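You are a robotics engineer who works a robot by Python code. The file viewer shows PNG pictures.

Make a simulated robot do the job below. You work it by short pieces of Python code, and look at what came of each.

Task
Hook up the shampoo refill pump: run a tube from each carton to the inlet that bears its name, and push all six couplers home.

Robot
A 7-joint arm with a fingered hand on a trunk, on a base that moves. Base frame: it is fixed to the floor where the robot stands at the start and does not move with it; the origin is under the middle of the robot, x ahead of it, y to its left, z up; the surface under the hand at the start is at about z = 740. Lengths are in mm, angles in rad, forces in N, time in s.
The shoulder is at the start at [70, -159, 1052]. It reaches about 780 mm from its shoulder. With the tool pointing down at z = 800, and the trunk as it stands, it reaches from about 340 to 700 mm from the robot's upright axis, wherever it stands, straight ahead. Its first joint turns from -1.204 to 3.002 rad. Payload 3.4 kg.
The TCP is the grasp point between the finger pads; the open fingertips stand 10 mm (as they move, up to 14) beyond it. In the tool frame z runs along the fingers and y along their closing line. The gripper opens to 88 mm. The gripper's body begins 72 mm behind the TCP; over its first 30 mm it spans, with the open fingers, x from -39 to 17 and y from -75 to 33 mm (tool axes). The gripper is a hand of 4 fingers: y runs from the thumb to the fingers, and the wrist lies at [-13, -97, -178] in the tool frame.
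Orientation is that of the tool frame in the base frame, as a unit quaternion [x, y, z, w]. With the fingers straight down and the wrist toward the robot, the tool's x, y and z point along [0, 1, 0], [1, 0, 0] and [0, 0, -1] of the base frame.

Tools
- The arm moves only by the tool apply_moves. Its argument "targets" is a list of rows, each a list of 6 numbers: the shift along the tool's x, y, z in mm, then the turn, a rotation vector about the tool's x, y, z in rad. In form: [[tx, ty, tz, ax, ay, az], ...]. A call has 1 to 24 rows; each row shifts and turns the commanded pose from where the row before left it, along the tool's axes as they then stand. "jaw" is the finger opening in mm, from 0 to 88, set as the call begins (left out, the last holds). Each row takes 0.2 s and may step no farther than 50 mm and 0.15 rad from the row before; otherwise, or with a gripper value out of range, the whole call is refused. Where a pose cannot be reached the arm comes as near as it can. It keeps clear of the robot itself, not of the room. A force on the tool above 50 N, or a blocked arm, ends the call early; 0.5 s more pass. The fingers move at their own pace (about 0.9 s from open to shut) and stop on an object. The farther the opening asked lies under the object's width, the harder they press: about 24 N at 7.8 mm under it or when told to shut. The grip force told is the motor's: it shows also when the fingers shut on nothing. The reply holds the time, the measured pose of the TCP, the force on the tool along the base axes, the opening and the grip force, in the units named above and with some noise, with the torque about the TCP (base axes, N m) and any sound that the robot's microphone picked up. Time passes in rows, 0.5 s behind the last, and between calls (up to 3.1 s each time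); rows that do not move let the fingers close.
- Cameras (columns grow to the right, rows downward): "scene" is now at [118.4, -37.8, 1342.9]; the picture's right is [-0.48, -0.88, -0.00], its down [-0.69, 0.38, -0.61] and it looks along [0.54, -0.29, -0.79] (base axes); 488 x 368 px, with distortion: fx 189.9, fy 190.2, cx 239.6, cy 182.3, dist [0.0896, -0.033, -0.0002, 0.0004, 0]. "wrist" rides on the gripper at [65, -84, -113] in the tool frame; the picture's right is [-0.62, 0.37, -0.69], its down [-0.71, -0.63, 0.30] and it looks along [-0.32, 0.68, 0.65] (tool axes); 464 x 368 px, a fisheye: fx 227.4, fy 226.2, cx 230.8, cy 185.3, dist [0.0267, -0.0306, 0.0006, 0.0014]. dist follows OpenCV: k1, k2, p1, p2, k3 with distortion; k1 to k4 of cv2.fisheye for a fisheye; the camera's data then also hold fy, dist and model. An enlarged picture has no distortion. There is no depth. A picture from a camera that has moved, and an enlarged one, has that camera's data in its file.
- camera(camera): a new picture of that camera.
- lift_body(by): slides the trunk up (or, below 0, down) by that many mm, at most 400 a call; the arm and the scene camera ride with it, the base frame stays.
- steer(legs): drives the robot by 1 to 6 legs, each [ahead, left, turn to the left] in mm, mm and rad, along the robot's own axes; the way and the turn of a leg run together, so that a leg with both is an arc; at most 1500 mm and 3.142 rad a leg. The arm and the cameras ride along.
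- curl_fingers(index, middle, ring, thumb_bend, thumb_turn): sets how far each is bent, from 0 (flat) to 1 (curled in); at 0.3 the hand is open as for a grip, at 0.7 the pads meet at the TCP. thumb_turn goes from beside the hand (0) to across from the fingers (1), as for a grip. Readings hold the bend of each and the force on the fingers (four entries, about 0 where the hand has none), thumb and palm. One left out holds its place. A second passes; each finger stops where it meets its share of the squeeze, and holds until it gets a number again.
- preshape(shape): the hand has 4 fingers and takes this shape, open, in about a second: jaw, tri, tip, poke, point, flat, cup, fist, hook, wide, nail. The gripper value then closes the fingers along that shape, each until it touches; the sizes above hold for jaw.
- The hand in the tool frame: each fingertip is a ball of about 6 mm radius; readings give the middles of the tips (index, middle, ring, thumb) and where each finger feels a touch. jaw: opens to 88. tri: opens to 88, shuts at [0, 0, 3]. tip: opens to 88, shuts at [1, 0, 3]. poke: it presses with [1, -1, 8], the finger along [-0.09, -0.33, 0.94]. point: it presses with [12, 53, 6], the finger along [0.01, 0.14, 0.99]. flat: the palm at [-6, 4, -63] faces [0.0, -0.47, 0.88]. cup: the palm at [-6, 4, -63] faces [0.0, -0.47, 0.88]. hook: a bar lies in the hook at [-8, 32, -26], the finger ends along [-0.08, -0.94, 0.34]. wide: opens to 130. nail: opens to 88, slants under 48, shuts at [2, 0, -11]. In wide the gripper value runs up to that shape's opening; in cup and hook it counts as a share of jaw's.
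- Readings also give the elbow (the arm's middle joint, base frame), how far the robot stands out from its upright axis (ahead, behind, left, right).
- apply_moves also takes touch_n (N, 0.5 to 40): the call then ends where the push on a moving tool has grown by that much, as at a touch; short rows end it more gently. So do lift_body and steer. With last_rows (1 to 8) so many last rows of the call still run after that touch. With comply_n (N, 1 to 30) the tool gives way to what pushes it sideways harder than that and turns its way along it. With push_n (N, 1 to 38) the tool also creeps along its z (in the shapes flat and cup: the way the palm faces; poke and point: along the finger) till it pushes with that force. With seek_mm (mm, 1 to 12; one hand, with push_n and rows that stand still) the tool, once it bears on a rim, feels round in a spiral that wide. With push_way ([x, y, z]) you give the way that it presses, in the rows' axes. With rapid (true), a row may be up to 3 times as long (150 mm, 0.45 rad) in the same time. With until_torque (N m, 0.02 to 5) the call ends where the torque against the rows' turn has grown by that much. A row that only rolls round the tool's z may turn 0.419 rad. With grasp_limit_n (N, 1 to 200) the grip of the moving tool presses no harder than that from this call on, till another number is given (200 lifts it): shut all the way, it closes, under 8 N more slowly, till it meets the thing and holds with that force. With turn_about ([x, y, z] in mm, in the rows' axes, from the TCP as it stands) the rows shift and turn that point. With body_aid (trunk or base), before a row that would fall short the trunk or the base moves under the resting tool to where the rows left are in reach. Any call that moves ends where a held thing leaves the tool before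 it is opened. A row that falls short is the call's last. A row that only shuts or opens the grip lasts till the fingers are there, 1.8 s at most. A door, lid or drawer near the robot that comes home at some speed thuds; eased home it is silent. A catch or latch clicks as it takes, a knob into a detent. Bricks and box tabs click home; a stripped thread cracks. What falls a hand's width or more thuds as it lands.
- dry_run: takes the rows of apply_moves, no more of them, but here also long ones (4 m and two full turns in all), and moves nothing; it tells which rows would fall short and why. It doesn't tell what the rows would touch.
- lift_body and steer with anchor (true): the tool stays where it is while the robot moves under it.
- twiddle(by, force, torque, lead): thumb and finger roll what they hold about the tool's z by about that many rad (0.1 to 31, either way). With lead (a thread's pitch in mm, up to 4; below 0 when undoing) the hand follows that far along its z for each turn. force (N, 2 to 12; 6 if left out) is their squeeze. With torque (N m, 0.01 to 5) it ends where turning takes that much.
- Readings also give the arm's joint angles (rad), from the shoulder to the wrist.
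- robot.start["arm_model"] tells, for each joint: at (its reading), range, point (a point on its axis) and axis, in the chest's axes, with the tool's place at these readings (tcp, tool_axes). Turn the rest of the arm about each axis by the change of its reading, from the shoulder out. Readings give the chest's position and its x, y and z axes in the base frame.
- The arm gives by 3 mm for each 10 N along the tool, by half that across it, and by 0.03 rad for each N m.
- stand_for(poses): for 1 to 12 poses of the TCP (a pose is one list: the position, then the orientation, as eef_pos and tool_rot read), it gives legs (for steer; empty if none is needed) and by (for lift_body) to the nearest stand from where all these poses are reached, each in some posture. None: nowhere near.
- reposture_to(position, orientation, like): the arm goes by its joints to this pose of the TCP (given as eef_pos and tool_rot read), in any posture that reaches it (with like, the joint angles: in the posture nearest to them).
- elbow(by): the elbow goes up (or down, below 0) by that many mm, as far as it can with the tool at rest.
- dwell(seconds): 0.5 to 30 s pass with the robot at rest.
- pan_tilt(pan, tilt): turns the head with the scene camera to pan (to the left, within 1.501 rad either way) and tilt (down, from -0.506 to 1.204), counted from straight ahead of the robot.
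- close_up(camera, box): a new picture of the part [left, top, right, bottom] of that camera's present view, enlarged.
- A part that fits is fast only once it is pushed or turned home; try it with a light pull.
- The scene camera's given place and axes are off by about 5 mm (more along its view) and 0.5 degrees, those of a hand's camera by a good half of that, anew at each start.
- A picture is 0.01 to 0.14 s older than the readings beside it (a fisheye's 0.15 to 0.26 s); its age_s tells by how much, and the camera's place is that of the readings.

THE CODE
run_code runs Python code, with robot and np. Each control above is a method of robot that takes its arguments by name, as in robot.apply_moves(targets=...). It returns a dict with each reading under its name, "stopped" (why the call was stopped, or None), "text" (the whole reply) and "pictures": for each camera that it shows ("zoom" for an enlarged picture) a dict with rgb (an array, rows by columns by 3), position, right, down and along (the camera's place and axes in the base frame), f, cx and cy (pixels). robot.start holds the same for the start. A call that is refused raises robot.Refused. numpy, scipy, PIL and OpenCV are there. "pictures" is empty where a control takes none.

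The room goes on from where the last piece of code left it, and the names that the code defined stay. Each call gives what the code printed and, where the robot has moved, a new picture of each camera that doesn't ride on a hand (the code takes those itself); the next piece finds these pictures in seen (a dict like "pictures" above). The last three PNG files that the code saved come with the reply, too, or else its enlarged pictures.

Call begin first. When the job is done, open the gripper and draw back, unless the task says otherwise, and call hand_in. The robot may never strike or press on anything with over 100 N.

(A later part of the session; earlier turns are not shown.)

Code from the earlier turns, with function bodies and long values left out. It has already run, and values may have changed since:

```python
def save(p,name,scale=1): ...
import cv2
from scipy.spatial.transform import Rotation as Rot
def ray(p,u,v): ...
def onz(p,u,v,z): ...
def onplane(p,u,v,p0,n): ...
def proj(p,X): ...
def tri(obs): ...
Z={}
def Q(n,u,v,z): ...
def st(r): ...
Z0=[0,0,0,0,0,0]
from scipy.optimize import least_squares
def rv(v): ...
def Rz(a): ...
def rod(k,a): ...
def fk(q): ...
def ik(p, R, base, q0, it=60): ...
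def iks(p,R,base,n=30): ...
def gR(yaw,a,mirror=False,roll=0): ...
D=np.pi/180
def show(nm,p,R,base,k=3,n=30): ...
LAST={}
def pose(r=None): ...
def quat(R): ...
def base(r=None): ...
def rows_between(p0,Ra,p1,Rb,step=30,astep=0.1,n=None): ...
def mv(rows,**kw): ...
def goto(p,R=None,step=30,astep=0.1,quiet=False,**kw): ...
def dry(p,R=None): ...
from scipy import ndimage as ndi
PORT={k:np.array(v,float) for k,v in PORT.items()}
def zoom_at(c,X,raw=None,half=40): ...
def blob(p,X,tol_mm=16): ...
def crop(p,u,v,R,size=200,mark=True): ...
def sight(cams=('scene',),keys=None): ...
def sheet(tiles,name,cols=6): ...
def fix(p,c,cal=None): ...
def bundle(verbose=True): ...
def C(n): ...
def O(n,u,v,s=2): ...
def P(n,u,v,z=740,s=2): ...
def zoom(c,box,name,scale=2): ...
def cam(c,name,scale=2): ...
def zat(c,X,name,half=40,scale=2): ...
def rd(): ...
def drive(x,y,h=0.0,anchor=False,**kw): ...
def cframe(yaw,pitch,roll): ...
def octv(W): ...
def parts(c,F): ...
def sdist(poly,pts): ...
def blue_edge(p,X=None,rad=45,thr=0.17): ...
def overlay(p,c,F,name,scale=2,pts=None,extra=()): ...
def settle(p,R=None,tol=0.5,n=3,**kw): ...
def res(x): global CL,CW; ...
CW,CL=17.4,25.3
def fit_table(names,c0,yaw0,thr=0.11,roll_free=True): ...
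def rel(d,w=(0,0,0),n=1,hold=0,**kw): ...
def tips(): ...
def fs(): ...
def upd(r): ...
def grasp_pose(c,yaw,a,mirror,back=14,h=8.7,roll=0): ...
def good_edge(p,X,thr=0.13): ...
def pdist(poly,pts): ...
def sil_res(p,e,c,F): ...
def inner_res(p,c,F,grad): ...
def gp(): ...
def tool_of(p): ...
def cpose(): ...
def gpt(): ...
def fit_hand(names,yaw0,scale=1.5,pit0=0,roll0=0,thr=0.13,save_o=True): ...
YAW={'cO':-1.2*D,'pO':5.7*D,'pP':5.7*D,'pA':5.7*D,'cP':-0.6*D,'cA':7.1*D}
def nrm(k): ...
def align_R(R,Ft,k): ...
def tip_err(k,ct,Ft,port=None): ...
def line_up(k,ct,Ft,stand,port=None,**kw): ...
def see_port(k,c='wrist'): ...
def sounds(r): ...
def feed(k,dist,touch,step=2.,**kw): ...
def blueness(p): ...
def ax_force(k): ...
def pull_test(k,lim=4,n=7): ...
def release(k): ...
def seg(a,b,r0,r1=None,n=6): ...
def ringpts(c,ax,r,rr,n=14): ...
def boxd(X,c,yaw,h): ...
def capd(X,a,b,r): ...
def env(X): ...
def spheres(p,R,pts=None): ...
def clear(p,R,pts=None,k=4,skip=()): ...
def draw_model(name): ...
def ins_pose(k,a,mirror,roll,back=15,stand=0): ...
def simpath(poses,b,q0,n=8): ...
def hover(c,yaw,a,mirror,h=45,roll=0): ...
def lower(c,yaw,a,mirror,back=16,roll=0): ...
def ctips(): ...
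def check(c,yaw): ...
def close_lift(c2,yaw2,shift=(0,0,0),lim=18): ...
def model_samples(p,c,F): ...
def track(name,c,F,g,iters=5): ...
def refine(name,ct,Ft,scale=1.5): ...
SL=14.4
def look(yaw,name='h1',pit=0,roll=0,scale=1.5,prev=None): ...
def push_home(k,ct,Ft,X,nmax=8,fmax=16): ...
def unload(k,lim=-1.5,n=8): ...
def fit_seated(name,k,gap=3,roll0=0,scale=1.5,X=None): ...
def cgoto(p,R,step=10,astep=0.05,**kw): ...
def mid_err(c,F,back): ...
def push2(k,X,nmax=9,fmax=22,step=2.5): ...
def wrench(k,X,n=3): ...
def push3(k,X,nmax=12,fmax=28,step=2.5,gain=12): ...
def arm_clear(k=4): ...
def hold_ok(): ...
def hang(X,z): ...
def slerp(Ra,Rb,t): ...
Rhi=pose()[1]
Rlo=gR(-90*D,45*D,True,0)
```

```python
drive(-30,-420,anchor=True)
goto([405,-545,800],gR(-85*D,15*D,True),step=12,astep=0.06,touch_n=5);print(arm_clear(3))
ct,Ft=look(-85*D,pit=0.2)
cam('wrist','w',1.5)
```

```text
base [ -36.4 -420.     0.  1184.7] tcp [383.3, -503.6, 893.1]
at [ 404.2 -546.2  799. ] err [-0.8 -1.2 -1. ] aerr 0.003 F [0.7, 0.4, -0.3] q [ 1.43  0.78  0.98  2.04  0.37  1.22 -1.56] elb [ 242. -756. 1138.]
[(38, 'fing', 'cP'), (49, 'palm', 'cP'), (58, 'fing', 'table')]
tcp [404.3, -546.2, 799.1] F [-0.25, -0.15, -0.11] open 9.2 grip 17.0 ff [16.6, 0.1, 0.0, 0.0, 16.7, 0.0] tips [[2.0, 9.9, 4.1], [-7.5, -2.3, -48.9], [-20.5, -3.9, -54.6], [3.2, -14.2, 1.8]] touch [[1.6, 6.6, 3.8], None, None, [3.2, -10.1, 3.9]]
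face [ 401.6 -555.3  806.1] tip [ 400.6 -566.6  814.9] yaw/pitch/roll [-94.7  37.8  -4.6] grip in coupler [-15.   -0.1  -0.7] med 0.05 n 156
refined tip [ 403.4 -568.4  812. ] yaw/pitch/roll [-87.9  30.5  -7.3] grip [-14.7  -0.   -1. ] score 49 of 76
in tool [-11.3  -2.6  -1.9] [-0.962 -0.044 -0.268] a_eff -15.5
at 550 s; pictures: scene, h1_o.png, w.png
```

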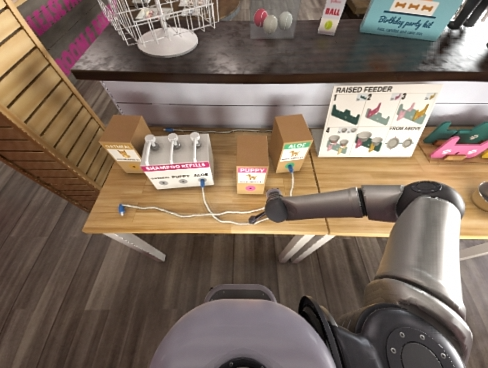

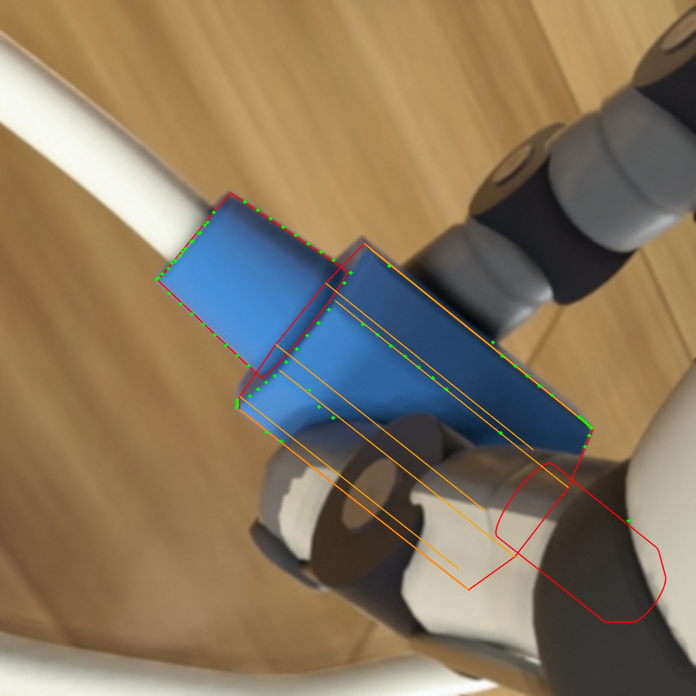

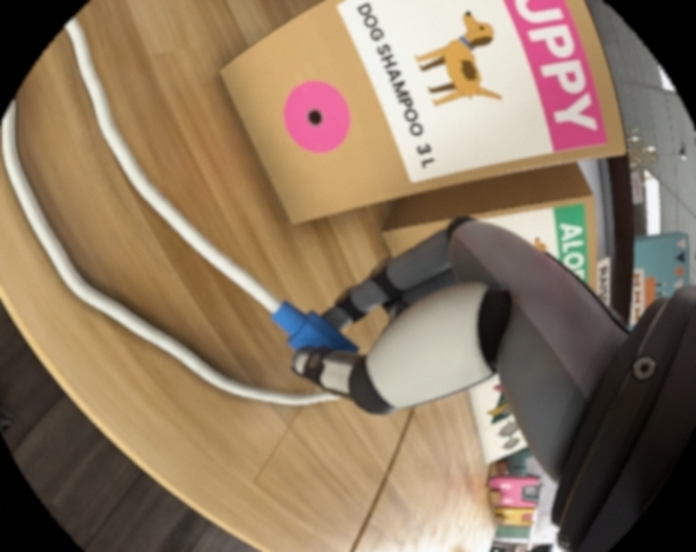

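```python
goto([405,-690,785],gR(-90*D,10*D,True),step=10,astep=0.05,touch_n=5)
r=goto([405,-695,751],step=4,touch_n=2.5);rd();fs()
mv([Z0]*4,jaw=36);rel([0,0,45],n=3);rd()
robot.pan_tilt(pan=0.15,tilt=0.95)
zoom('scene',[70,120,350,290],'s',2);cam('wrist','w',1.5)
```

```text
at [ 407.9 -687.6  786. ] err [2.9 2.4 1. ] aerr 0.005 F [-0.1, 0.1, -0.9] q [ 1.44  1.2   0.93  1.95  0.29  0.81 -1.69] elb [ 155. -830. 1155.]
STOP stopped in row 9: the force on the tool changed by as much as was asked; the commanded pose now lies on the row's line, as far along as the tool got
at [ 402.7 -696.   754.5] err [-2.3 -1.   3.5] aerr 0.003 F [0.5, 0.3, 1.4] q [ 1.37  1.15  0.92  1.87  0.2   0.76 -1.59] elb [ 161. -822. 1143.]
tcp [402.8, -696.1, 754.6] F [-0.02, 0.25, 1.35] open 9.1 grip 17.4 ff [17.2, 0.0, 0.1, 0.0, 17.2, 0.0] tips [[2.0, 9.9, 4.1], [-7.5, -2.3, -48.9], [-20.5, -3.9, -54.6], [1.4, -14.1, 1.6]] touch [[2.1, 6.9, 3.4], None, None, [1.8, -10.4, 2.7]]
at 565 s; pictures: scene, s.png, w.png
```

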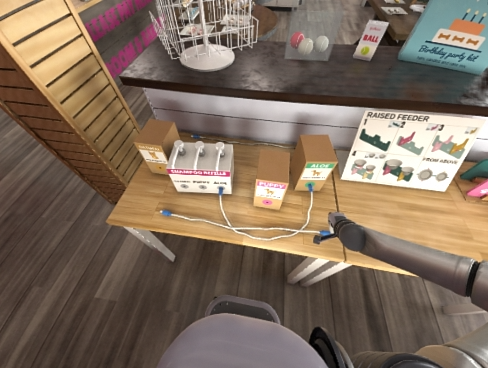

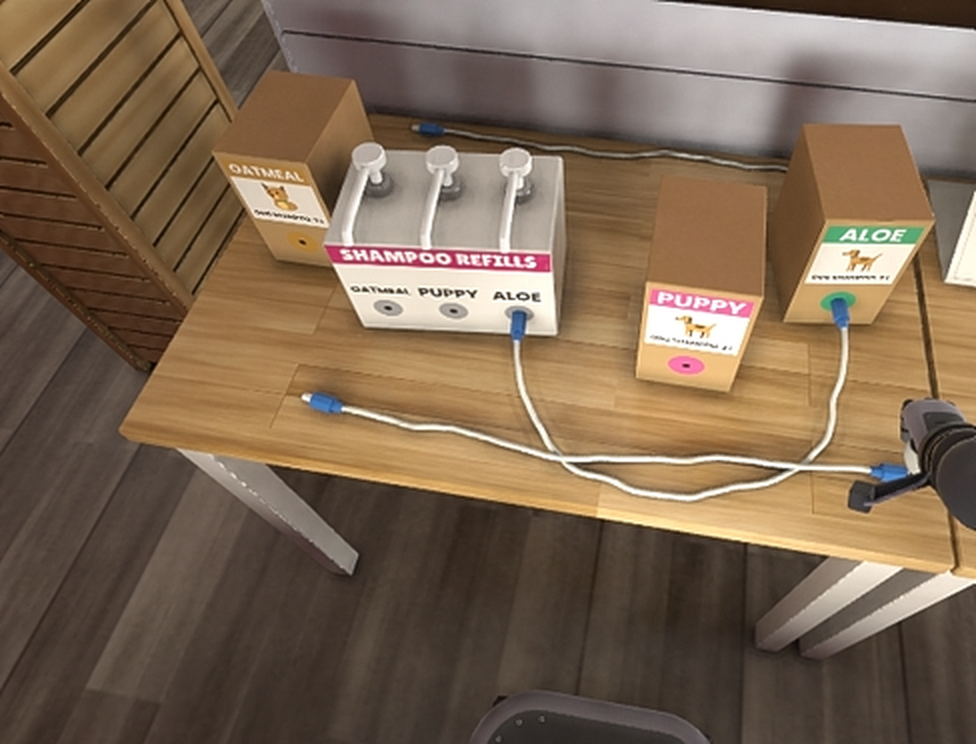

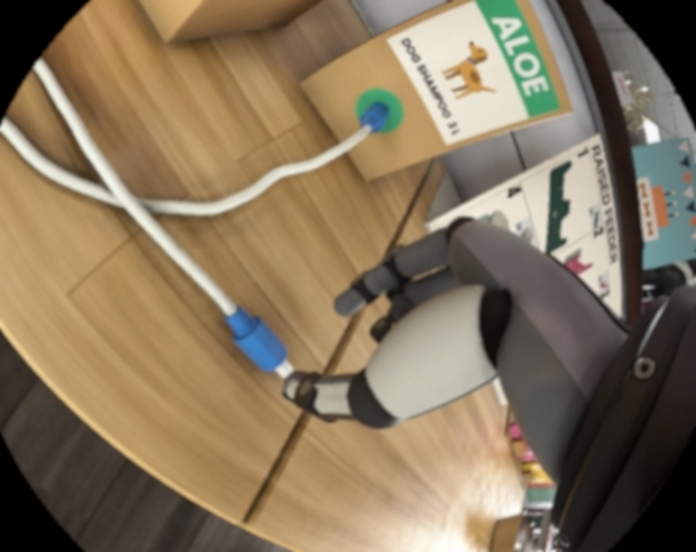

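```python
c=P('s',311,399,749);v=c-P('s',342,408,749);yaw=np.arctan2(v[1],v[0]);print(c,yaw/D)
goto([380,-560,880],gR(90*D,15*D),step=25,astep=0.08)
upd(robot.preshape(shape='tri'));mv([Z0]*2,jaw=36)
drive(-60,-80)
robot.pan_tilt(pan=-0.1,tilt=0.95)
pg,Rg=grasp_pose(c,yaw,20*D,False,16)
goto(pg+[-22,0,50],Rg,step=20);rd()
zat('wrist',c-15*cframe(yaw,0,0)[:,0],'g1',60,1);c,yaw=fit_table(['g1'],c,yaw)
c2,yaw2=lower(c,yaw,20*D,False,back=15)
```

```text
[393.248 -27.9   749.   ] 82.29364100575647
at [ 380.  -558.9  878.5] err [ 0.   1.1 -1.5] aerr 0.007 F [0.8, -0.3, -1.1] q [ 1.56  1.25  0.98  2.25  0.42  0.73 -1.48] elb [ 143. -836. 1187.]
base [ -59.4  -84.5    0.  1201.4] tcp [359.3, -222.6, 879.2]
at [370.3 -47.1 801.4] err [ 0.3 -2.2 -0.1] aerr 0.005 F [-0.3, -0.2, 0.2] q [ 1.19  0.55  1.16  1.93  0.2   1.07 -0.94] elb [ 240. -364. 1097.]
fit c [394.3 -34.  748.7] yaw/roll deg [81.1 44.4] median|r| 0.05
stopped in row 5: the force on the tool changed by as much as was asked; the commanded pose now lies on the row's line, as far along as the tool got
tcp [394.0, -48.7, 753.9] F [-0.27, -0.16, 1.07] open 36.0 grip 0.2 ff [0.0, 0.7, 0.1, 0.0, 0.0, 0.0] tips [[6.6, 24.4, 3.3], [-7.7, 24.3, 3.7], [-21.3, -6.7, -47.7], [-0.3, -25.1, 2.3]] touch [None, [-10.9, 22.8, 10.3], None, None]
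fit c [394.6 -31.8 748.7] yaw/roll deg [80.8  2.7] median|r| 0.13
[[ -8.8 -26.1   4.1]
 [-22.1 -26.2  -1.2]
 [-16.   23.3   2.5]]
at 581 s; pictures: scene, g1_o.png, g2.png, g2_o.png
```

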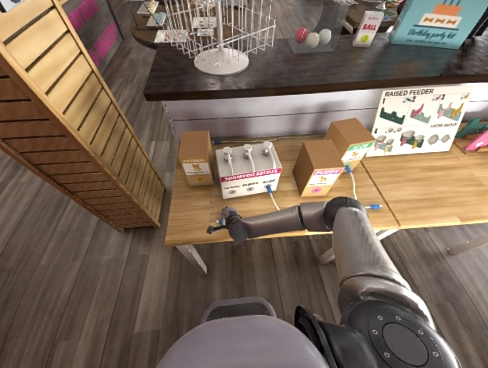

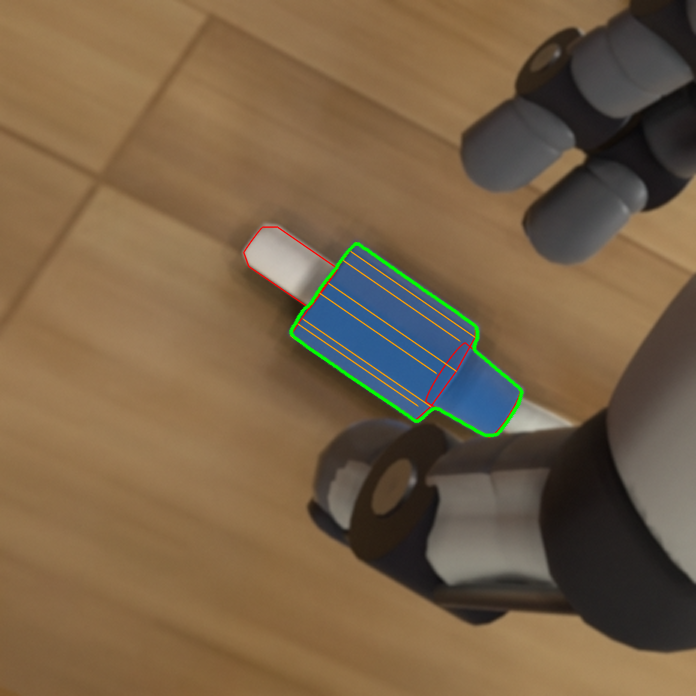

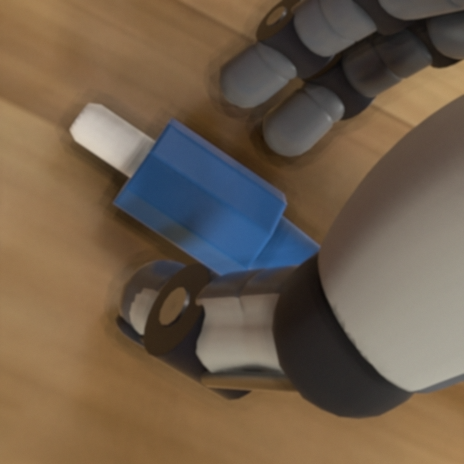

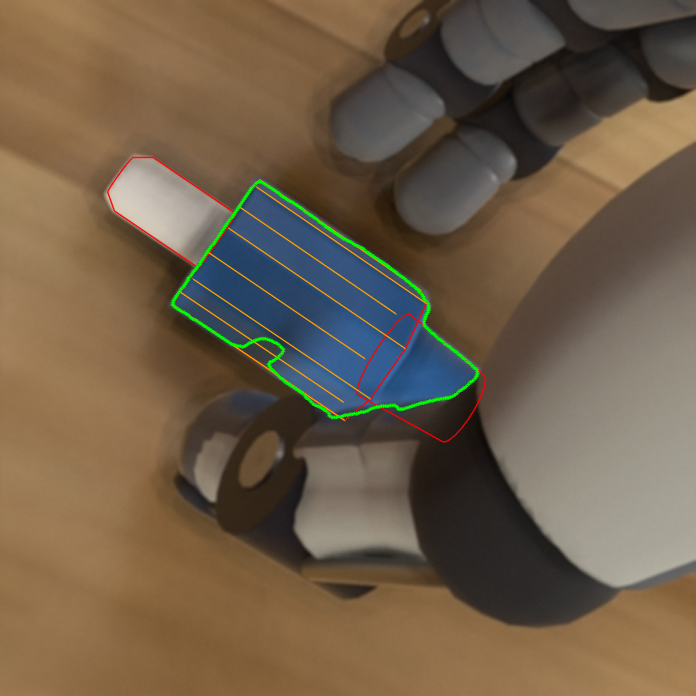

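```python
ct,Ft=close_lift(c2,yaw2,(0,0.8,-1.2),lim=14)
if hold_ok():
    goto(pose()[0]+[0,0,22],step=10)
    upd(robot.elbow(by=90))
    goto([410,-120,792],gR(45*D,21*D,False,8*D),step=15,astep=0.07)
    p,R=ins_pose('pP',22*D,False,19*D,stand=62);goto(p,R,step=15,astep=0.07)
    ct,Ft=look(YAW['pP'],'h2',roll=19*D)
    X=see_port('pP');tip_err('pP',ct,Ft,X)
```

```text
[[ -9.8 -25.8   2.8]
 [-22.1 -24.6  -2. ]
 [-16.9  23.6   1. ]] [0.0, 4.0, 0.0, 0.0, 0.0, 0.0]
tcp [392.1, -48.6, 751.5] F [0.39, 0.0, 3.64] open 13.1 grip 13.7 ff [7.4, 7.2, 0.1, 0.0, 12.9, 0.0] tips [[7.0, 10.3, 3.4], [-7.9, 11.6, 2.3], [-20.5, -3.9, -53.5], [-0.7, -13.1, 2.1]] touch [[5.9, 7.0, 3.3], [-9.0, 9.3, 3.3], None, [0.5, -9.3, 3.2]]
[[ -8.6 -10.6   2.5]
 [-22.9 -12.   -1.6]
 [-16.4  12.7   1. ]]
None
tcp [392.2, -48.0, 762.3] F [0.56, -0.55, -0.3] open 11.1 grip 9.6 ff [6.1, 3.5, 0.0, 0.1, 9.6, 0.0] tips [[6.9, 11.2, 3.9], [-7.6, 12.9, 3.3], [-21.7, -2.9, -55.3], [-2.0, -13.9, 3.3]] touch [[6.9, 6.5, 2.2], [-8.2, 8.5, 3.2], None, [-0.8, -9.9, 2.8]]
face [393.4 -32.1 758.5] tip [394.3 -17.8 757.5] yaw/pitch/roll [86.3 -4.2  0.6] grip in coupler [-16.1   0.   -1.1] med 0.08 n 71
refined tip [391.9 -17.2 760.7] yaw/pitch/roll [90.6  0.7  0.4] grip [-16.6  -0.   -1.8] score 44 of 66
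in tool [14.8 -3.7  7.2] [ 0.93  -0.163  0.328] a_eff 19.2
at [391.2 -48.2 784. ] err [-1.  -0.2 -0.3] aerr 0.002 F [0.1, 0.2, -0.5] q [ 1.18  0.52  1.15  1.81  0.19  1.   -0.93] elb [ 243. -358. 1092.]
at [ 409.5 -121.   792.5] err [-0.5 -1.   0.5] aerr 0.003 F [0.2, -0.4, -0.7] q [ 1.57  0.35  0.74  1.83  0.62  1.07 -0.2 ] elb [ 281. -318. 1180.]
at [ 436.7 -184.5  791.5] err [ 0.1  0.2 -0.9] aerr 0.004 F [-0.1, 0.9, -0.3] q [1.52 0.5  0.88 1.7  0.94 1.12 0.05] elb [ 266. -353. 1168.]
tcp [436.5, -184.3, 791.6] F [0.16, 0.18, -0.48] open 12.4 grip 9.9 ff [5.7, 3.5, 0.0, 0.1, 9.2, 0.1] tips [[6.9, 11.2, 3.9], [-6.7, 11.8, 3.5], [-21.7, -2.9, -55.3], [0.5, -14.0, 2.5]] touch [[7.4, 7.4, 3.4], [-8.2, 7.8, 2.3], None, [1.3, -10.3, 2.7]]
face [ 453.4 -177.1  791.8] tip [ 467.4 -174.1  793.1] yaw/pitch/roll [12.1  5.3 29.6] grip in coupler [-15.8   0.   -0.6] med 0.07 n 77
refined tip [ 467.4 -174.3  790.2] yaw/pitch/roll [11.7 -0.7 19.5] grip [-15.6  -0.   -0.8] score 46 of 73
in tool [14.7 -2.8  8.7] [ 0.907 -0.095  0.41 ] a_eff 24.2
port seen [ 514.2 -175.   789.7] vs [ 514.2 -175.1  790.1] area 29
tip - port (along,left,up) [-46.5   5.3   0.5] axis yaw 6.0 pitch -0.7
at 596 s; pictures: scene, h1_o.png, h2_o.png, t.png
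```

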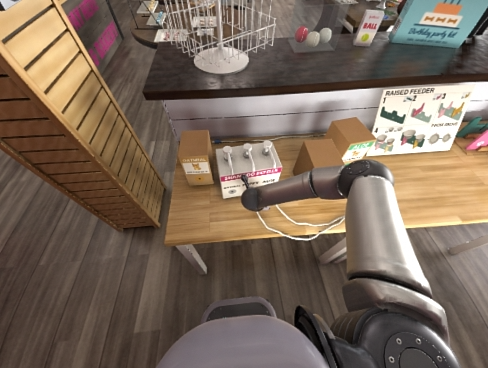

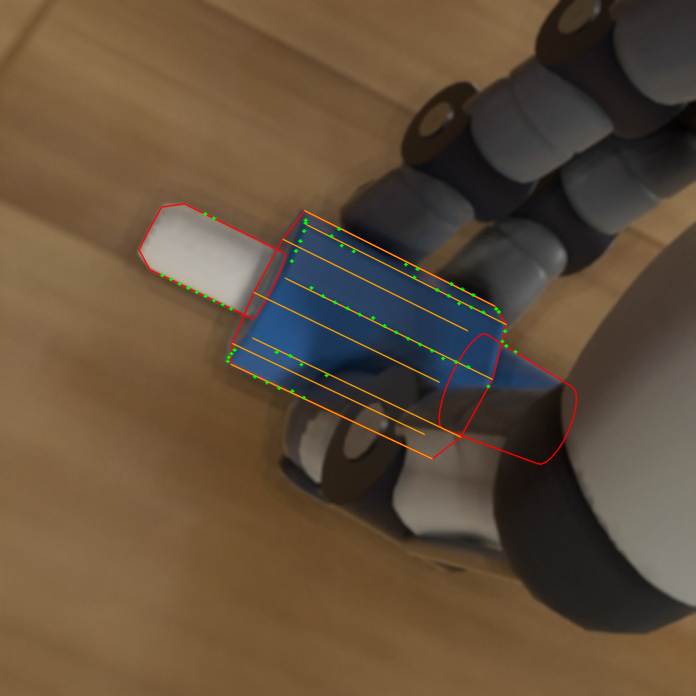

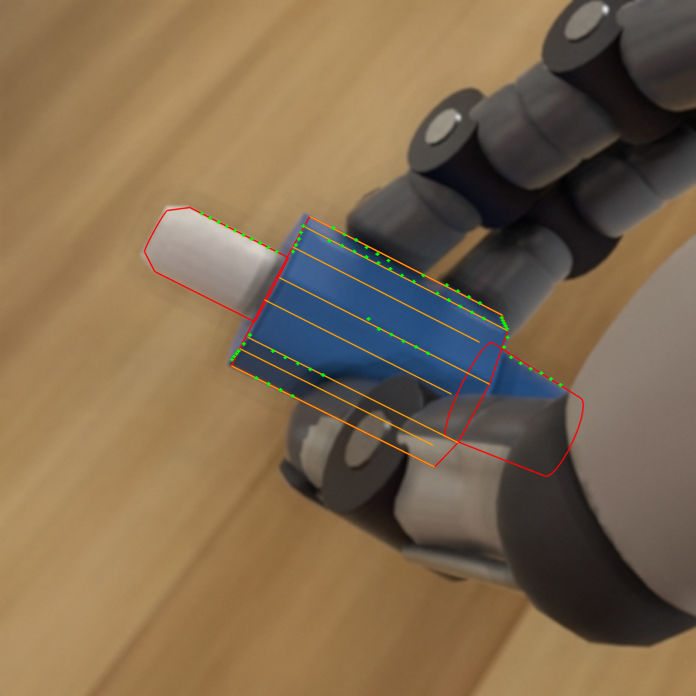

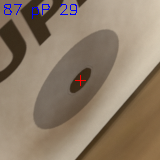

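```python
import inspect
def track(name,c,F,g,iters=5):
    p=C(name);img=cv2.GaussianBlur(np.sqrt(p['rgb'].astype(np.float32))*16,(0,0),0.8);b=blueness(p);H,W=b.shape
    Sm=lambda a,q:ndi.map_coordinates(a,[q[...,1],q[...,0]],order=1,mode='nearest')
    s=p['f']/np.dot(c-p['position'],p['along']);lum=p['rgb'].min(2).astype(float)
    for it in range(iters):
        S=model_samples(p,c,F);L=np.array([q[0] for q in S]);Tn=np.array([q[1] for q in S]);kind=np.array([q[2] for q in S])
        u=proj(p,c+L@F.T);t=proj(p,c+(L+.01*Tn)@F.T)-u;t/=np.linalg.norm(t,axis=1)[:,None];n=np.c_[-t[:,1],t[:,0]]
        w=(0.9,0.7,0.5,0.4,0.35)[min(it,4)]*s;offs=np.linspace(-w,w,41)
        q=u[:,None]+offs[None,:,None]*n[:,None];prof=np.stack([(Sm(img[...,ch],q)+Sm(img[...,ch],q+1.5*t[:,None])+Sm(img[...,ch],q-1.5*t[:,None]))/3 for ch in range(3)],2)
        gr=np.linalg.norm(np.gradient(prof,offs,axis=1),axis=2);j=gr.argmax(1);gm=gr.max(1);m=u+offs[j][:,None]*n
        b1,b2=Sm(b,m+2.5*n),Sm(b,m-2.5*n);l1,l2=Sm(lum,m+2.5*n),Sm(lum,m-2.5*n)
        front=(L[:,0]==0)&(kind!='base');th=np.where(front,0.0,0.10)
        bl=(b1>th).astype(int)+(b2>th)
        ok=(j>1)&(j<39)&(gm>1.0)&(u>3).all(1)&(u[:,0]<W-3)&(u[:,1]<H-3)
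        ok&=np.where(kind=='in',(bl==2)&(np.maximum(b1,b2)>.12),np.where(kind=='stem',(np.maximum(l1,l2)>90)&(bl==0),np.where(kind=='base',(np.maximum(b1,b2)>.03)&(np.maximum(l1,l2)>70),bl==1)))
        pa=[proj(p,x) for x in parts(c,F)];o=F.T@(p['position']-c)
        body=np.isin(kind,['in','sil'])
        if o[0]>0: ok&=~(body&(sdist(pa[2],u)<2))
        if o[0]<-CL: ok&=~(body&(sdist(pa[1],u)<2))
        if o[0]<0: ok&=~((kind=='stem')&(sdist(pa[0],u)<2))
        if o[0]>-CL: ok&=~((kind=='boot')&(sdist(pa[0],u)<2))
        wt=np.clip(gm/4,0.4,1)
        def rr(x):
            c1=c+x[:3];F1=F@rv(x[3:]);a=((proj(p,c1+L[ok]@F1.T)-m[ok])*n[ok]).sum(1)/s;f=0.15
            l=F1.T@(g-c1);return np.r_[wt[ok]*np.sign(a)*f*np.sqrt(np.log1p((a/f)**2)),l[1]*0.7,l[2]*0.05]
        x=least_squares(rr,np.zeros(6),x_scale=[1,1,1,.05,.05,.05]).x;c=c+x[:3];F=F@rv(x[3:])
    return c,F,m[ok],float(np.sum(wt[ok]*np.exp(-(rr(x)[:-2]/wt[ok]/0.12)**2)))
ct,Ft=refine('h2',ct,Ft,2);tip_err('pP',ct,Ft,X)
save(Z['h2'],'h2raw.png',2)
```

```text
refined tip [ 467.9 -173.6  792.8] yaw/pitch/roll [12.9  4.  19.2] grip [-16.3  -0.   -0.9] score 79 of 104
tip - port (along,left,up) [-46.    6.    3.1] axis yaw 7.2 pitch 4.0
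at 596 s; pictures: h2_o.png, h2raw.png
```

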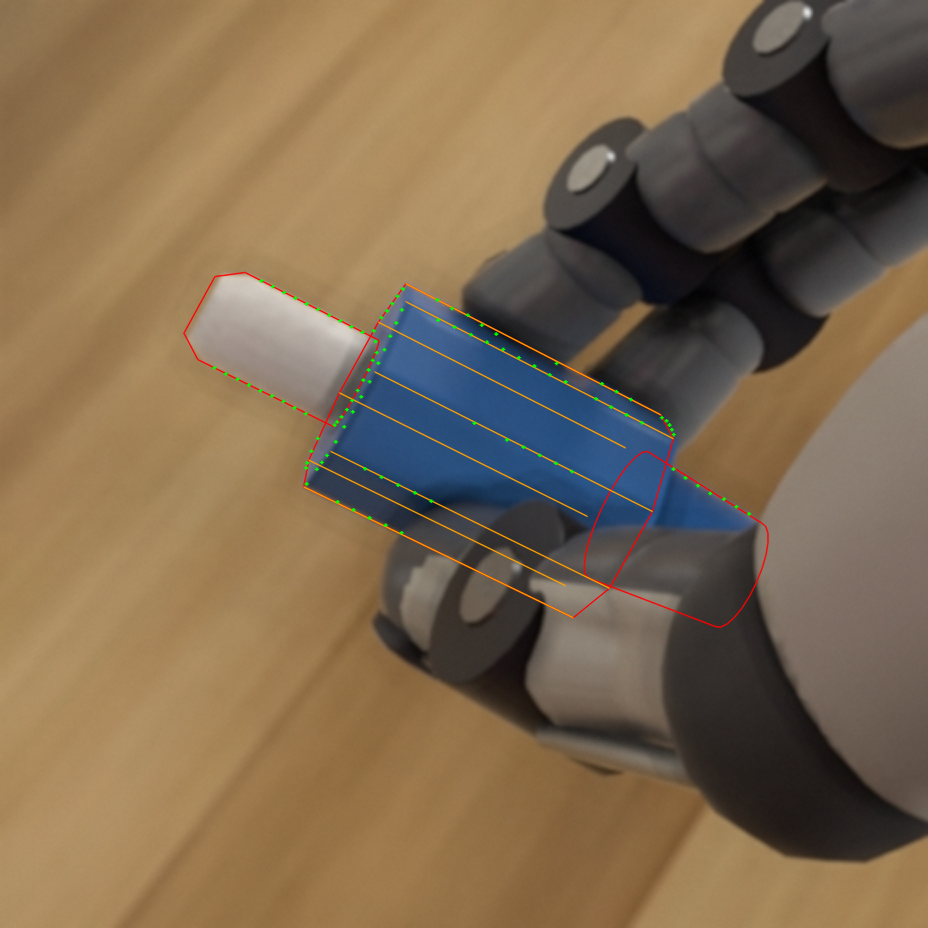

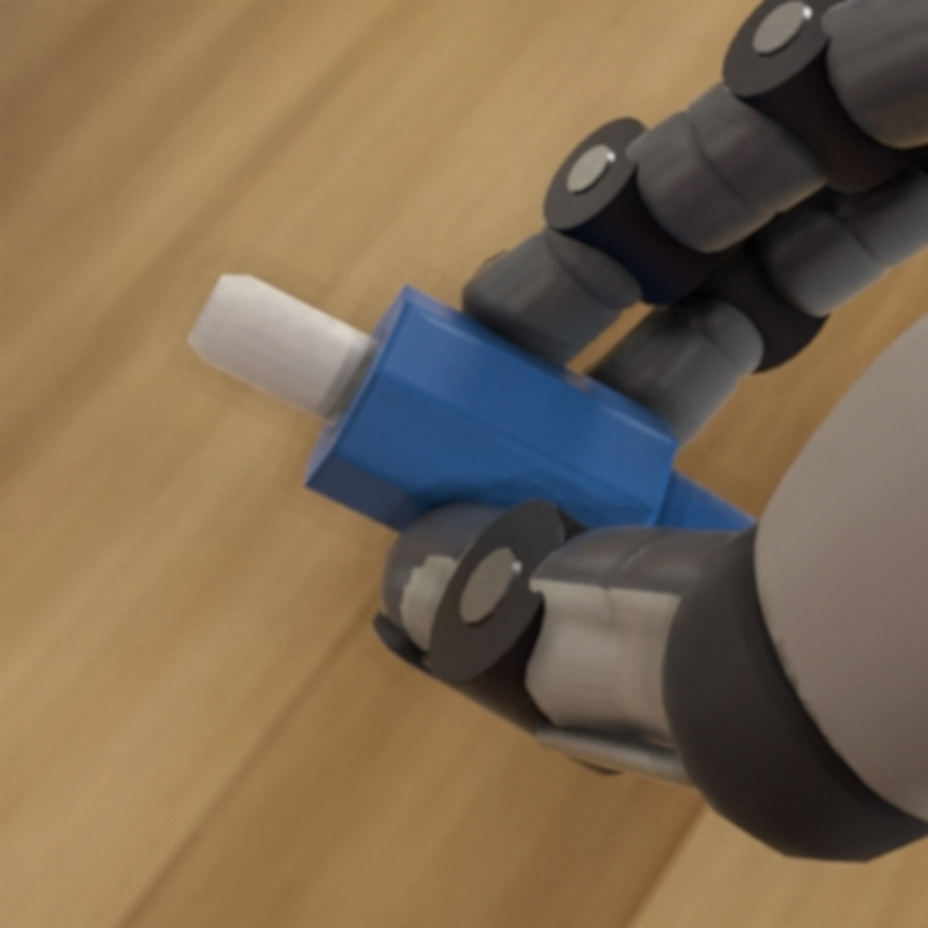

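```python
mv([Z0]*5,jaw=0,grasp_limit_n=19);upd(robot.dwell(seconds=2))
ct,Ft=look(YAW['pP']+5*D,'h1',roll=19*D)
def final_clear(k,ct,Ft,X,droll=0):
    p0,R=cpose();R1=rod(nrm(k),droll)@align_R(R,Ft,k);p1=X-R1@ct
    return clear(p1,R1,k=3,skip=[(a,b) for a in('fing','thumb') for b in('pump',k)])
for dr in (-3,0,3): print(dr,final_clear('pP',ct,Ft,X,dr*D))
line_up('pP',ct,Ft,32,X,touch_n=3)
ct,Ft=look(YAW['pP'],'h2',roll=19*D);tip_err('pP',ct,Ft,X);print(final_clear('pP',ct,Ft,X))
```

```text
tcp [436.5, -184.4, 791.6] F [0.16, 0.19, -0.1] open 12.8 grip 13.6 ff [7.4, 5.2, 0.1, 0.0, 12.7, 0.0] tips [[6.9, 9.7, 3.2], [-7.5, 13.5, 3.6], [-21.7, -2.9, -55.3], [1.1, -13.3, 2.2]] touch [[6.4, 6.5, 3.1], [-8.6, 9.7, 2.8], None, [0.0, -10.3, 1.2]]
face [ 453.  -177.8  791.6] tip [ 467.1 -174.9  792.8] yaw/pitch/roll [11.7  4.9 29.4] grip in coupler [-15.3   0.1  -0.4] med 0.07 n 75
refined tip [ 467.4 -174.4  792.4] yaw/pitch/roll [12.4  3.2 20. ] grip [-15.7  -0.1  -0.8] score 69 of 95
in tool [15.2 -2.9  7.6] [ 0.926 -0.129  0.354] a_eff 20.7
-3 [(10, 'cam', 'spout'), (14, 'flange', 'spout'), (17, 'strut', 'spout')]
0 [(9, 'flange', 'spout'), (13, 'cam', 'spout'), (15, 'strut', 'spout')]
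3 [(4, 'cam', 'spout'), (6, 'flange', 'spout'), (7, 'strut', 'spout')]
tip - port (along,left,up) [-31.9  -1.9  -0.7] axis yaw -0.1 pitch -0.0
tcp [450.5, -184.2, 791.8] F [0.02, -0.12, -0.29] open 12.6 grip 13.4 ff [6.9, 5.1, 0.0, 0.0, 12.0, 0.0] tips [[6.9, 9.7, 3.2], [-7.5, 13.5, 3.6], [-21.7, -2.9, -55.3], [-0.9, -14.0, 2.2]] touch [[7.3, 7.6, 2.9], [-8.1, 9.8, 2.7], None, [-0.2, -10.8, 2.9]]
face [ 467.9 -181.3  789.4] tip [ 482.2 -179.9  789.7] yaw/pitch/roll [ 5.4  1.4 30. ] grip in coupler [-16.2   0.   -1. ] med 0.05 n 81
refined tip [ 482.7 -179.4  789.9] yaw/pitch/roll [ 6.2  1.5 21.9] grip [-16.7   0.1  -1. ] score 76 of 108
in tool [15.3 -3.5  7.4] [ 0.931 -0.149  0.332] a_eff 19.4
tip - port (along,left,up) [-31.8  -1.2   0.2] axis yaw 0.5 pitch 1.5
[(6, 'flange', 'spout'), (13, 'cam', 'spout'), (15, 'strut', 'spout')]
at 602 s; pictures: scene, h1_o.png, h2_o.png
```

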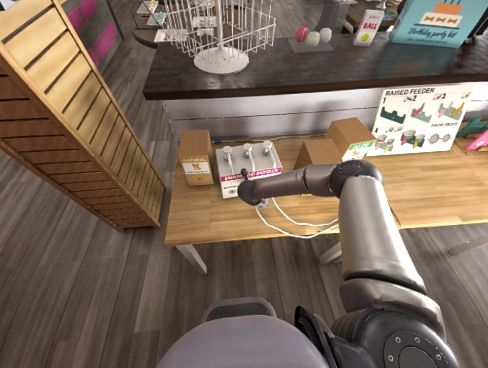

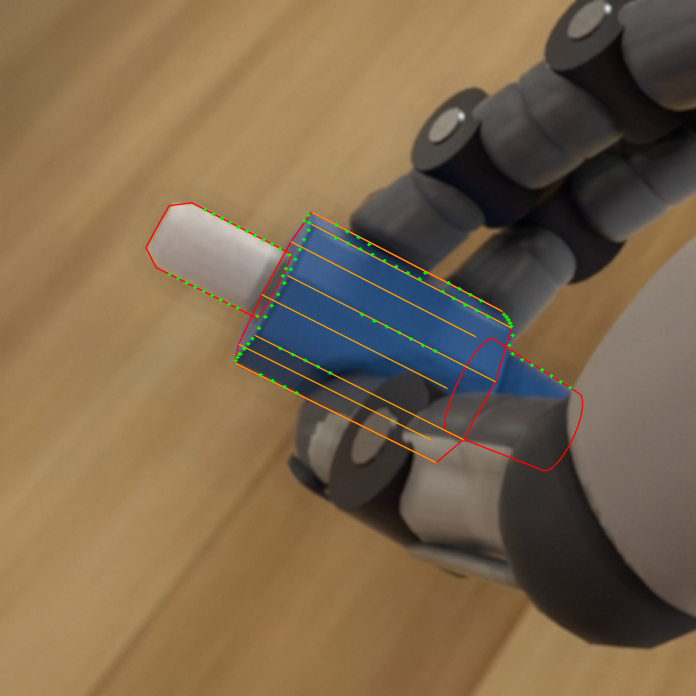

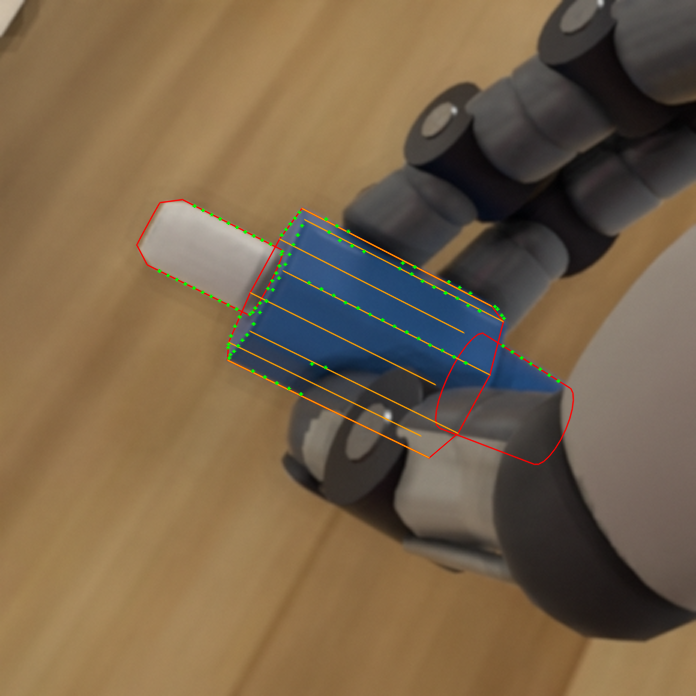

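```python
def line_up(k,ct,Ft,stand,port=None,droll=0,frac=1.0,**kw):
    port=PORT[k] if port is None else port
    p0,R=cpose();R1=rod(nrm(k),droll)@slerp(R,align_R(R,Ft,k),frac);p1=port-stand*nrm(k)-R1@(ct+SL*Ft[:,0])
    r=mv(rows_between(p0,R,p1,R1,step=8,astep=0.04),**kw)
    if r['stopped']: print('STOP',r['stopped'])
    rd();return tip_err(k,ct,Ft,port)
def enter(k,ct,Ft,X,e):
    Fp=cframe(YAW[k],0,0)
    if np.hypot(e[1],e[2])>1.0:
        rel(Fp@[1,-e[1]*.7,-e[2]*.7]);rd();e=tip_err(k,ct,Ft,X)
    r=rel(Fp@[-e[0]+8,-e[1]*.8,-e[2]*.8],n=6,touch_n=3);print(r['stopped'],r['ft_force']);sounds(r);rd();print(ax_force(k));return tip_err(k,ct,Ft,X)
X=np.array([514.2,-175.1,790.5])
e=line_up('pP',ct,Ft,6,X,droll=-2*D,frac=0.5,touch_n=3)
e=enter('pP',ct,Ft,X,e)
ct2,Ft2=look(YAW['pP'],'h2',roll=19*D);tip_err('pP',ct2,Ft2,X)
```

```text
tip - port (along,left,up) [-5.7  0.1  0.3] axis yaw 0.3 pitch 1.2
stopped in row 6: the force on the tool changed by as much as was asked; the commanded pose now lies on the row's line, as far along as the tool got [-0.9, -0.3, 0.4]
[-1.7   -0.222 -0.3  ]
tip - port (along,left,up) [ 4.  -1.1  0.6] axis yaw 0.3 pitch 0.7
tcp [488.3, -180.4, 793.3] F [-2.47, -0.46, -0.09] open 11.3 grip 16.9 ff [9.3, 6.7, 0.0, 0.1, 15.7, 0.0] tips [[7.5, 9.9, 3.1], [-7.9, 11.5, 2.3], [-21.7, -2.9, -55.3], [-1.0, -13.9, 3.5]] touch [[6.4, 7.3, 2.9], [-7.9, 9.5, 2.0], None, [-0.5, -9.6, 3.2]]
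face [ 500.5 -180.1  781.2] tip [ 512.  -181.4  772.5] yaw/pitch/roll [ -6.5 -37.2  30.8] grip in coupler [-15.6   0.1  -1.3] med 0.68 n 101
refined tip [ 504.6 -184.   767.4] yaw/pitch/roll [-18.  -55.2  16.8] grip [-14.2  -0.   -2.1] score 17 of 27
in tool [ 5.4  4.4 14.7] [0.297 0.38  0.876] a_eff 61.1
tip - port (along,left,up) [-10.4  -7.9 -23.1] axis yaw -13.2 pitch -47.0
at 608 s; pictures: scene, h2_o.png
```

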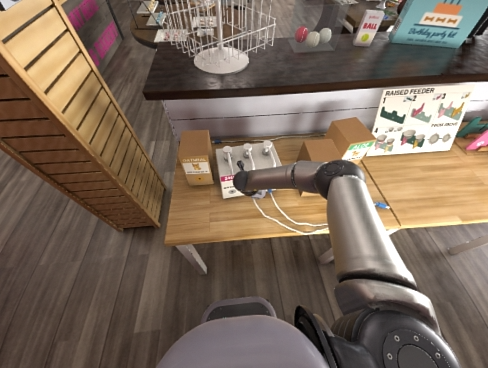

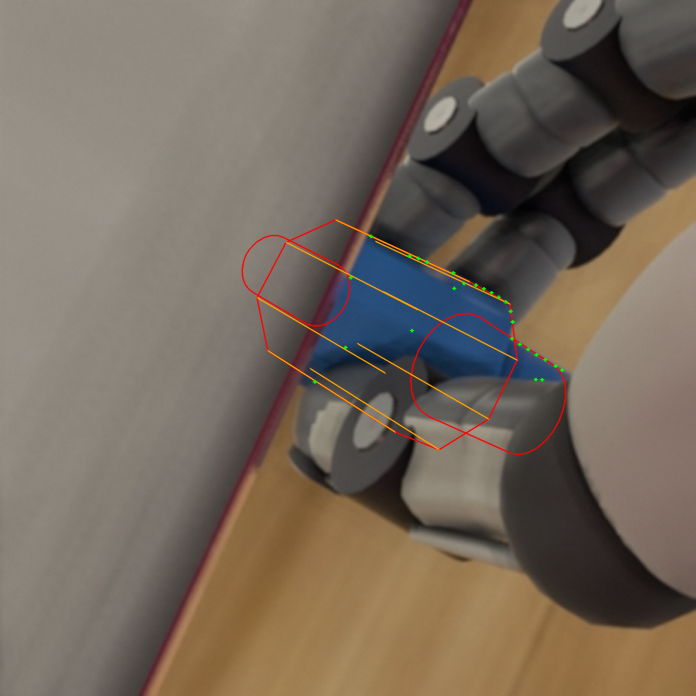

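```python
ok=push3('pP',X,nmax=10,fmax=14.5);print(ok);tip_err('pP',ct,Ft,X);fs()
```

```text
f [-1.9  0.3  0. ] M [ 0.02 -0.   -0.  ]
[ 2.5  0.  -0.1] f [-4.7  0.4  0.6] M [-0.   -0.01  0.02] ff 10.5 18.2 open 11.7 tips [[-19.6, -12.0, -1.6], [-23.4, 12.5, 4.8]]
[ 2.5 -0.2 -0.2] f [-4.1  0.4  0.9] M [0.03 0.01 0.  ] ff 10.5 18.1 open 11.4 tips [[-16.5, -12.6, -3.3], [-20.3, 12.0, 3.6]]
[ 2.5 -0.   0.1] f [-7.9  0.1  1.5] M [0.01 0.02 0.03] ff 10.4 18.3 open 11.3 tips [[-15.7, -11.9, -3.2], [-19.7, 12.0, 3.0]]
[ 2.5 -0.3  0.2] f [-10.6   0.1   1.7] M [-0.03  0.02  0.01] ff 10.6 19.3 open 11.7 tips [[-13.1, -11.7, -3.5], [-17.7, 11.0, 2.5]]
[ 2.5 -0.1  0.2] f [-12.9   0.7   2.1] M [0.   0.02 0.01] ff 10.4 19.7 open 11.7 tips [[-12.4, -13.1, -2.5], [-16.8, 10.8, 2.9]]
>> heard: snap
[ 2.5 -0.1  0.2] f [-10.1   1.1   0.9] M [0.01 0.   0.01] ff 10.7 19.0 open 11.6 tips [[-8.2, -10.9, -1.5], [-12.6, 13.1, 4.6]]
True
tip - port (along,left,up) [17.7  0.3  0.7] axis yaw 0.5 pitch 0.7
tcp [498.8, -179.1, 793.1] F [-10.1, 0.3, 0.9] open 11.6 grip 19.1 ff [10.7, 7.0, 0.0, 0.0, 19.0, 0.1] tips [[6.5, 9.2, 2.8], [-8.0, 11.8, 2.2], [-21.7, -2.9, -55.3], [-1.2, -14.7, 1.2]] touch [[7.4, 6.3, 2.5], [-8.8, 8.9, 2.6], None, [-0.7, -9.4, 2.2]]
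at 621 s; pictures: scene
```

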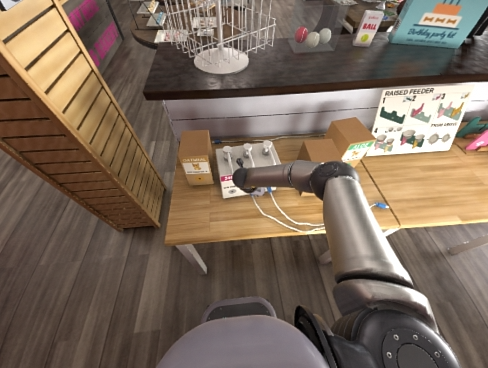

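```python
def release(k,back=35,up=10):
    rel(nrm(k)*1.5);r=mv([Z0]*4,jaw=34);sounds(r);rd();print(LAST['opening'],LAST['mean force'])
    r=rel(-nrm(k)*back+[0,0,up],n=5,touch_n=4);print(r['stopped']);sounds(r);rd()
unload('pP');pull_test('pP',lim=3.5,n=4)
release('pP')
zat('wrist',X-15*nrm('pP'),'g1',55,1.5);fit_seated('g1','pP',0.5)
rel(-nrm('pP')*25+[0,0,50],n=4);rd()
zoom('scene',[150,120,420,290],'s',2)
```

```text
[-6.4  0.1  1.6] [-2.5  0.6 -1. ] [-2.3  1.1 -0.7] [-0.8  1.8 -0.8] moved [-0.1 -0.9 -0.3] f [ 2.4  2.  -0.6] grip 19.1
moved [-0.5 -0.6 -0.3] f [ 3.5  1.4 -1.1] grip 18.9
moved [-1.3  3.1 -0.4] f [ 6.9  1.1 -1.2] grip 18.9
33.7 [-0.32, -0.18, 0.16]
None
pP gap 0.5 off (0.0,-0.0) yaw 0.3 pitch 2.4 roll 25.4
at 636 s; pictures: scene, g1.png, g1_o.png, s.png
```

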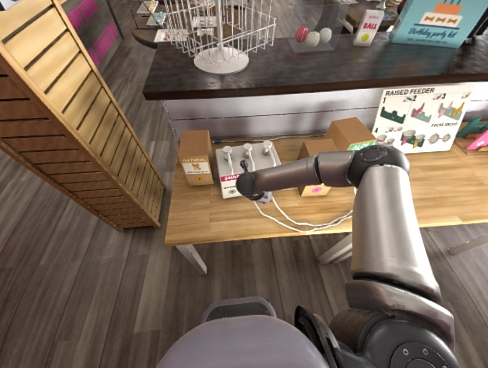

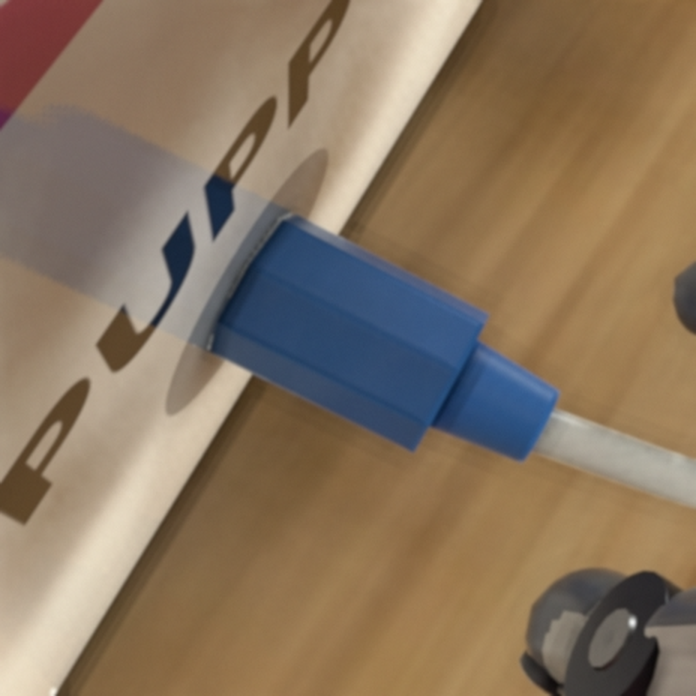

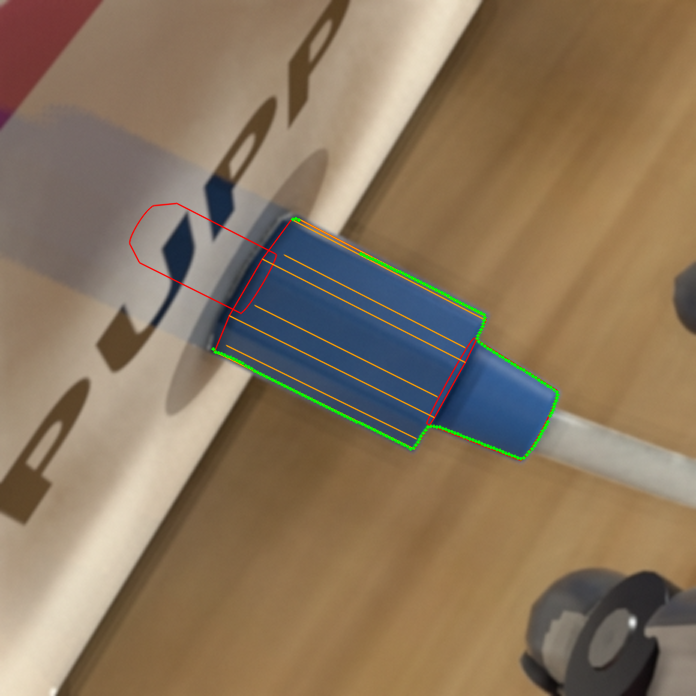

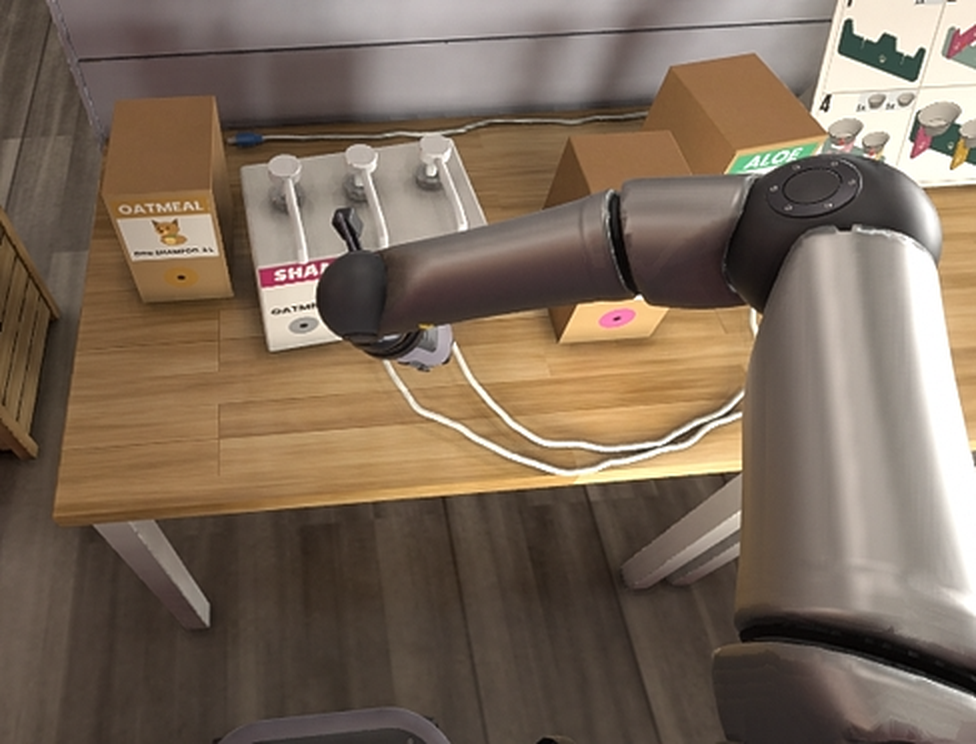

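```python
goto([360,-230,900],gR(80*D,5*D),step=25,astep=0.08)
drive(-80,-480)
robot.pan_tilt(pan=0.0,tilt=0.95)
c=np.array([403,-715,748.7]);yaw=-90*D
pg,Rg=grasp_pose(c,yaw,23*D,True,16)
simpath([(pg+[0,0,50],Rg),(pg,Rg),(pg+[0,0,45],Rg),([390,-580,795],gR(-45*D,26*D,True)),ins_pose('cP',27*D,True,0,stand=55),ins_pose('cP',27*D,True,0)],base(),LAST['joint angles'])
goto(pg+[-10,0,50],Rg,step=25,astep=0.08);rd()
cam('wrist','w',1.5)
```

```text
at [ 358.6 -227.4  900.5] err [-1.4  2.6  0.5] aerr 0.011 F [1.7, 0.5, 0.1] q [ 2.14  0.8   0.42  2.33  0.49  0.91 -0.95] elb [ 197. -431. 1287.]
base [ -80.6   -490.       0.003 1201.5  ] tcp [337.9, -632.7, 900.7]
  e0.000 m0.23 q6min0.91 [ 1.8   0.42  0.36  1.83  0.53  0.93 -1.16] elb [ 249. -752. 1235.] wr [ 307. -640.  970.] (111, 'palm', 'table')
  e0.000 m0.70 q6min0.91 [ 1.63  0.38  0.38  1.68  0.47  0.91 -1.11] elb [ 254. -741. 1191.] wr [ 307. -640.  920.] (61, 'palm', 'table')
  e0.000 m0.69 q6min0.91 [ 1.78  0.42  0.36  1.82  0.53  0.93 -1.16] elb [ 249. -751. 1231.] wr [ 307. -640.  965.] (66, 'palm', 'table')
  e0.000 m0.60 q6min0.80 [ 1.77  0.28  0.35  1.91 -0.01  0.8  -1.28] elb [ 261. -716. 1231.] wr [ 274. -601.  960.] (72, 'fing', 'cP')
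  e0.000 m0.62 q6min0.24 [ 1.64  0.26  0.58  1.61 -0.67  0.24 -1.33] elb [ 265. -704. 1198.] wr [ 340. -554.  957.] (55, 'ring', 'cP')
  e0.000 m0.67 q6min0.01 [ 1.49  0.32  0.81  1.35 -0.81 -0.01 -1.35] elb [ 259. -717. 1161.] wr [ 395. -554.  957.] (0, 'ring', 'cP')
at [ 395.3 -698.   800.4] err [ 1.3 -0.2 -1.1] aerr 0.007 F [0.5, -0.3, -0.7] q [ 1.8   0.43  0.35  1.87  0.5   0.96 -1.14] elb [ 247. -751. 1234.]
at 647 s; pictures: scene, w.png
```

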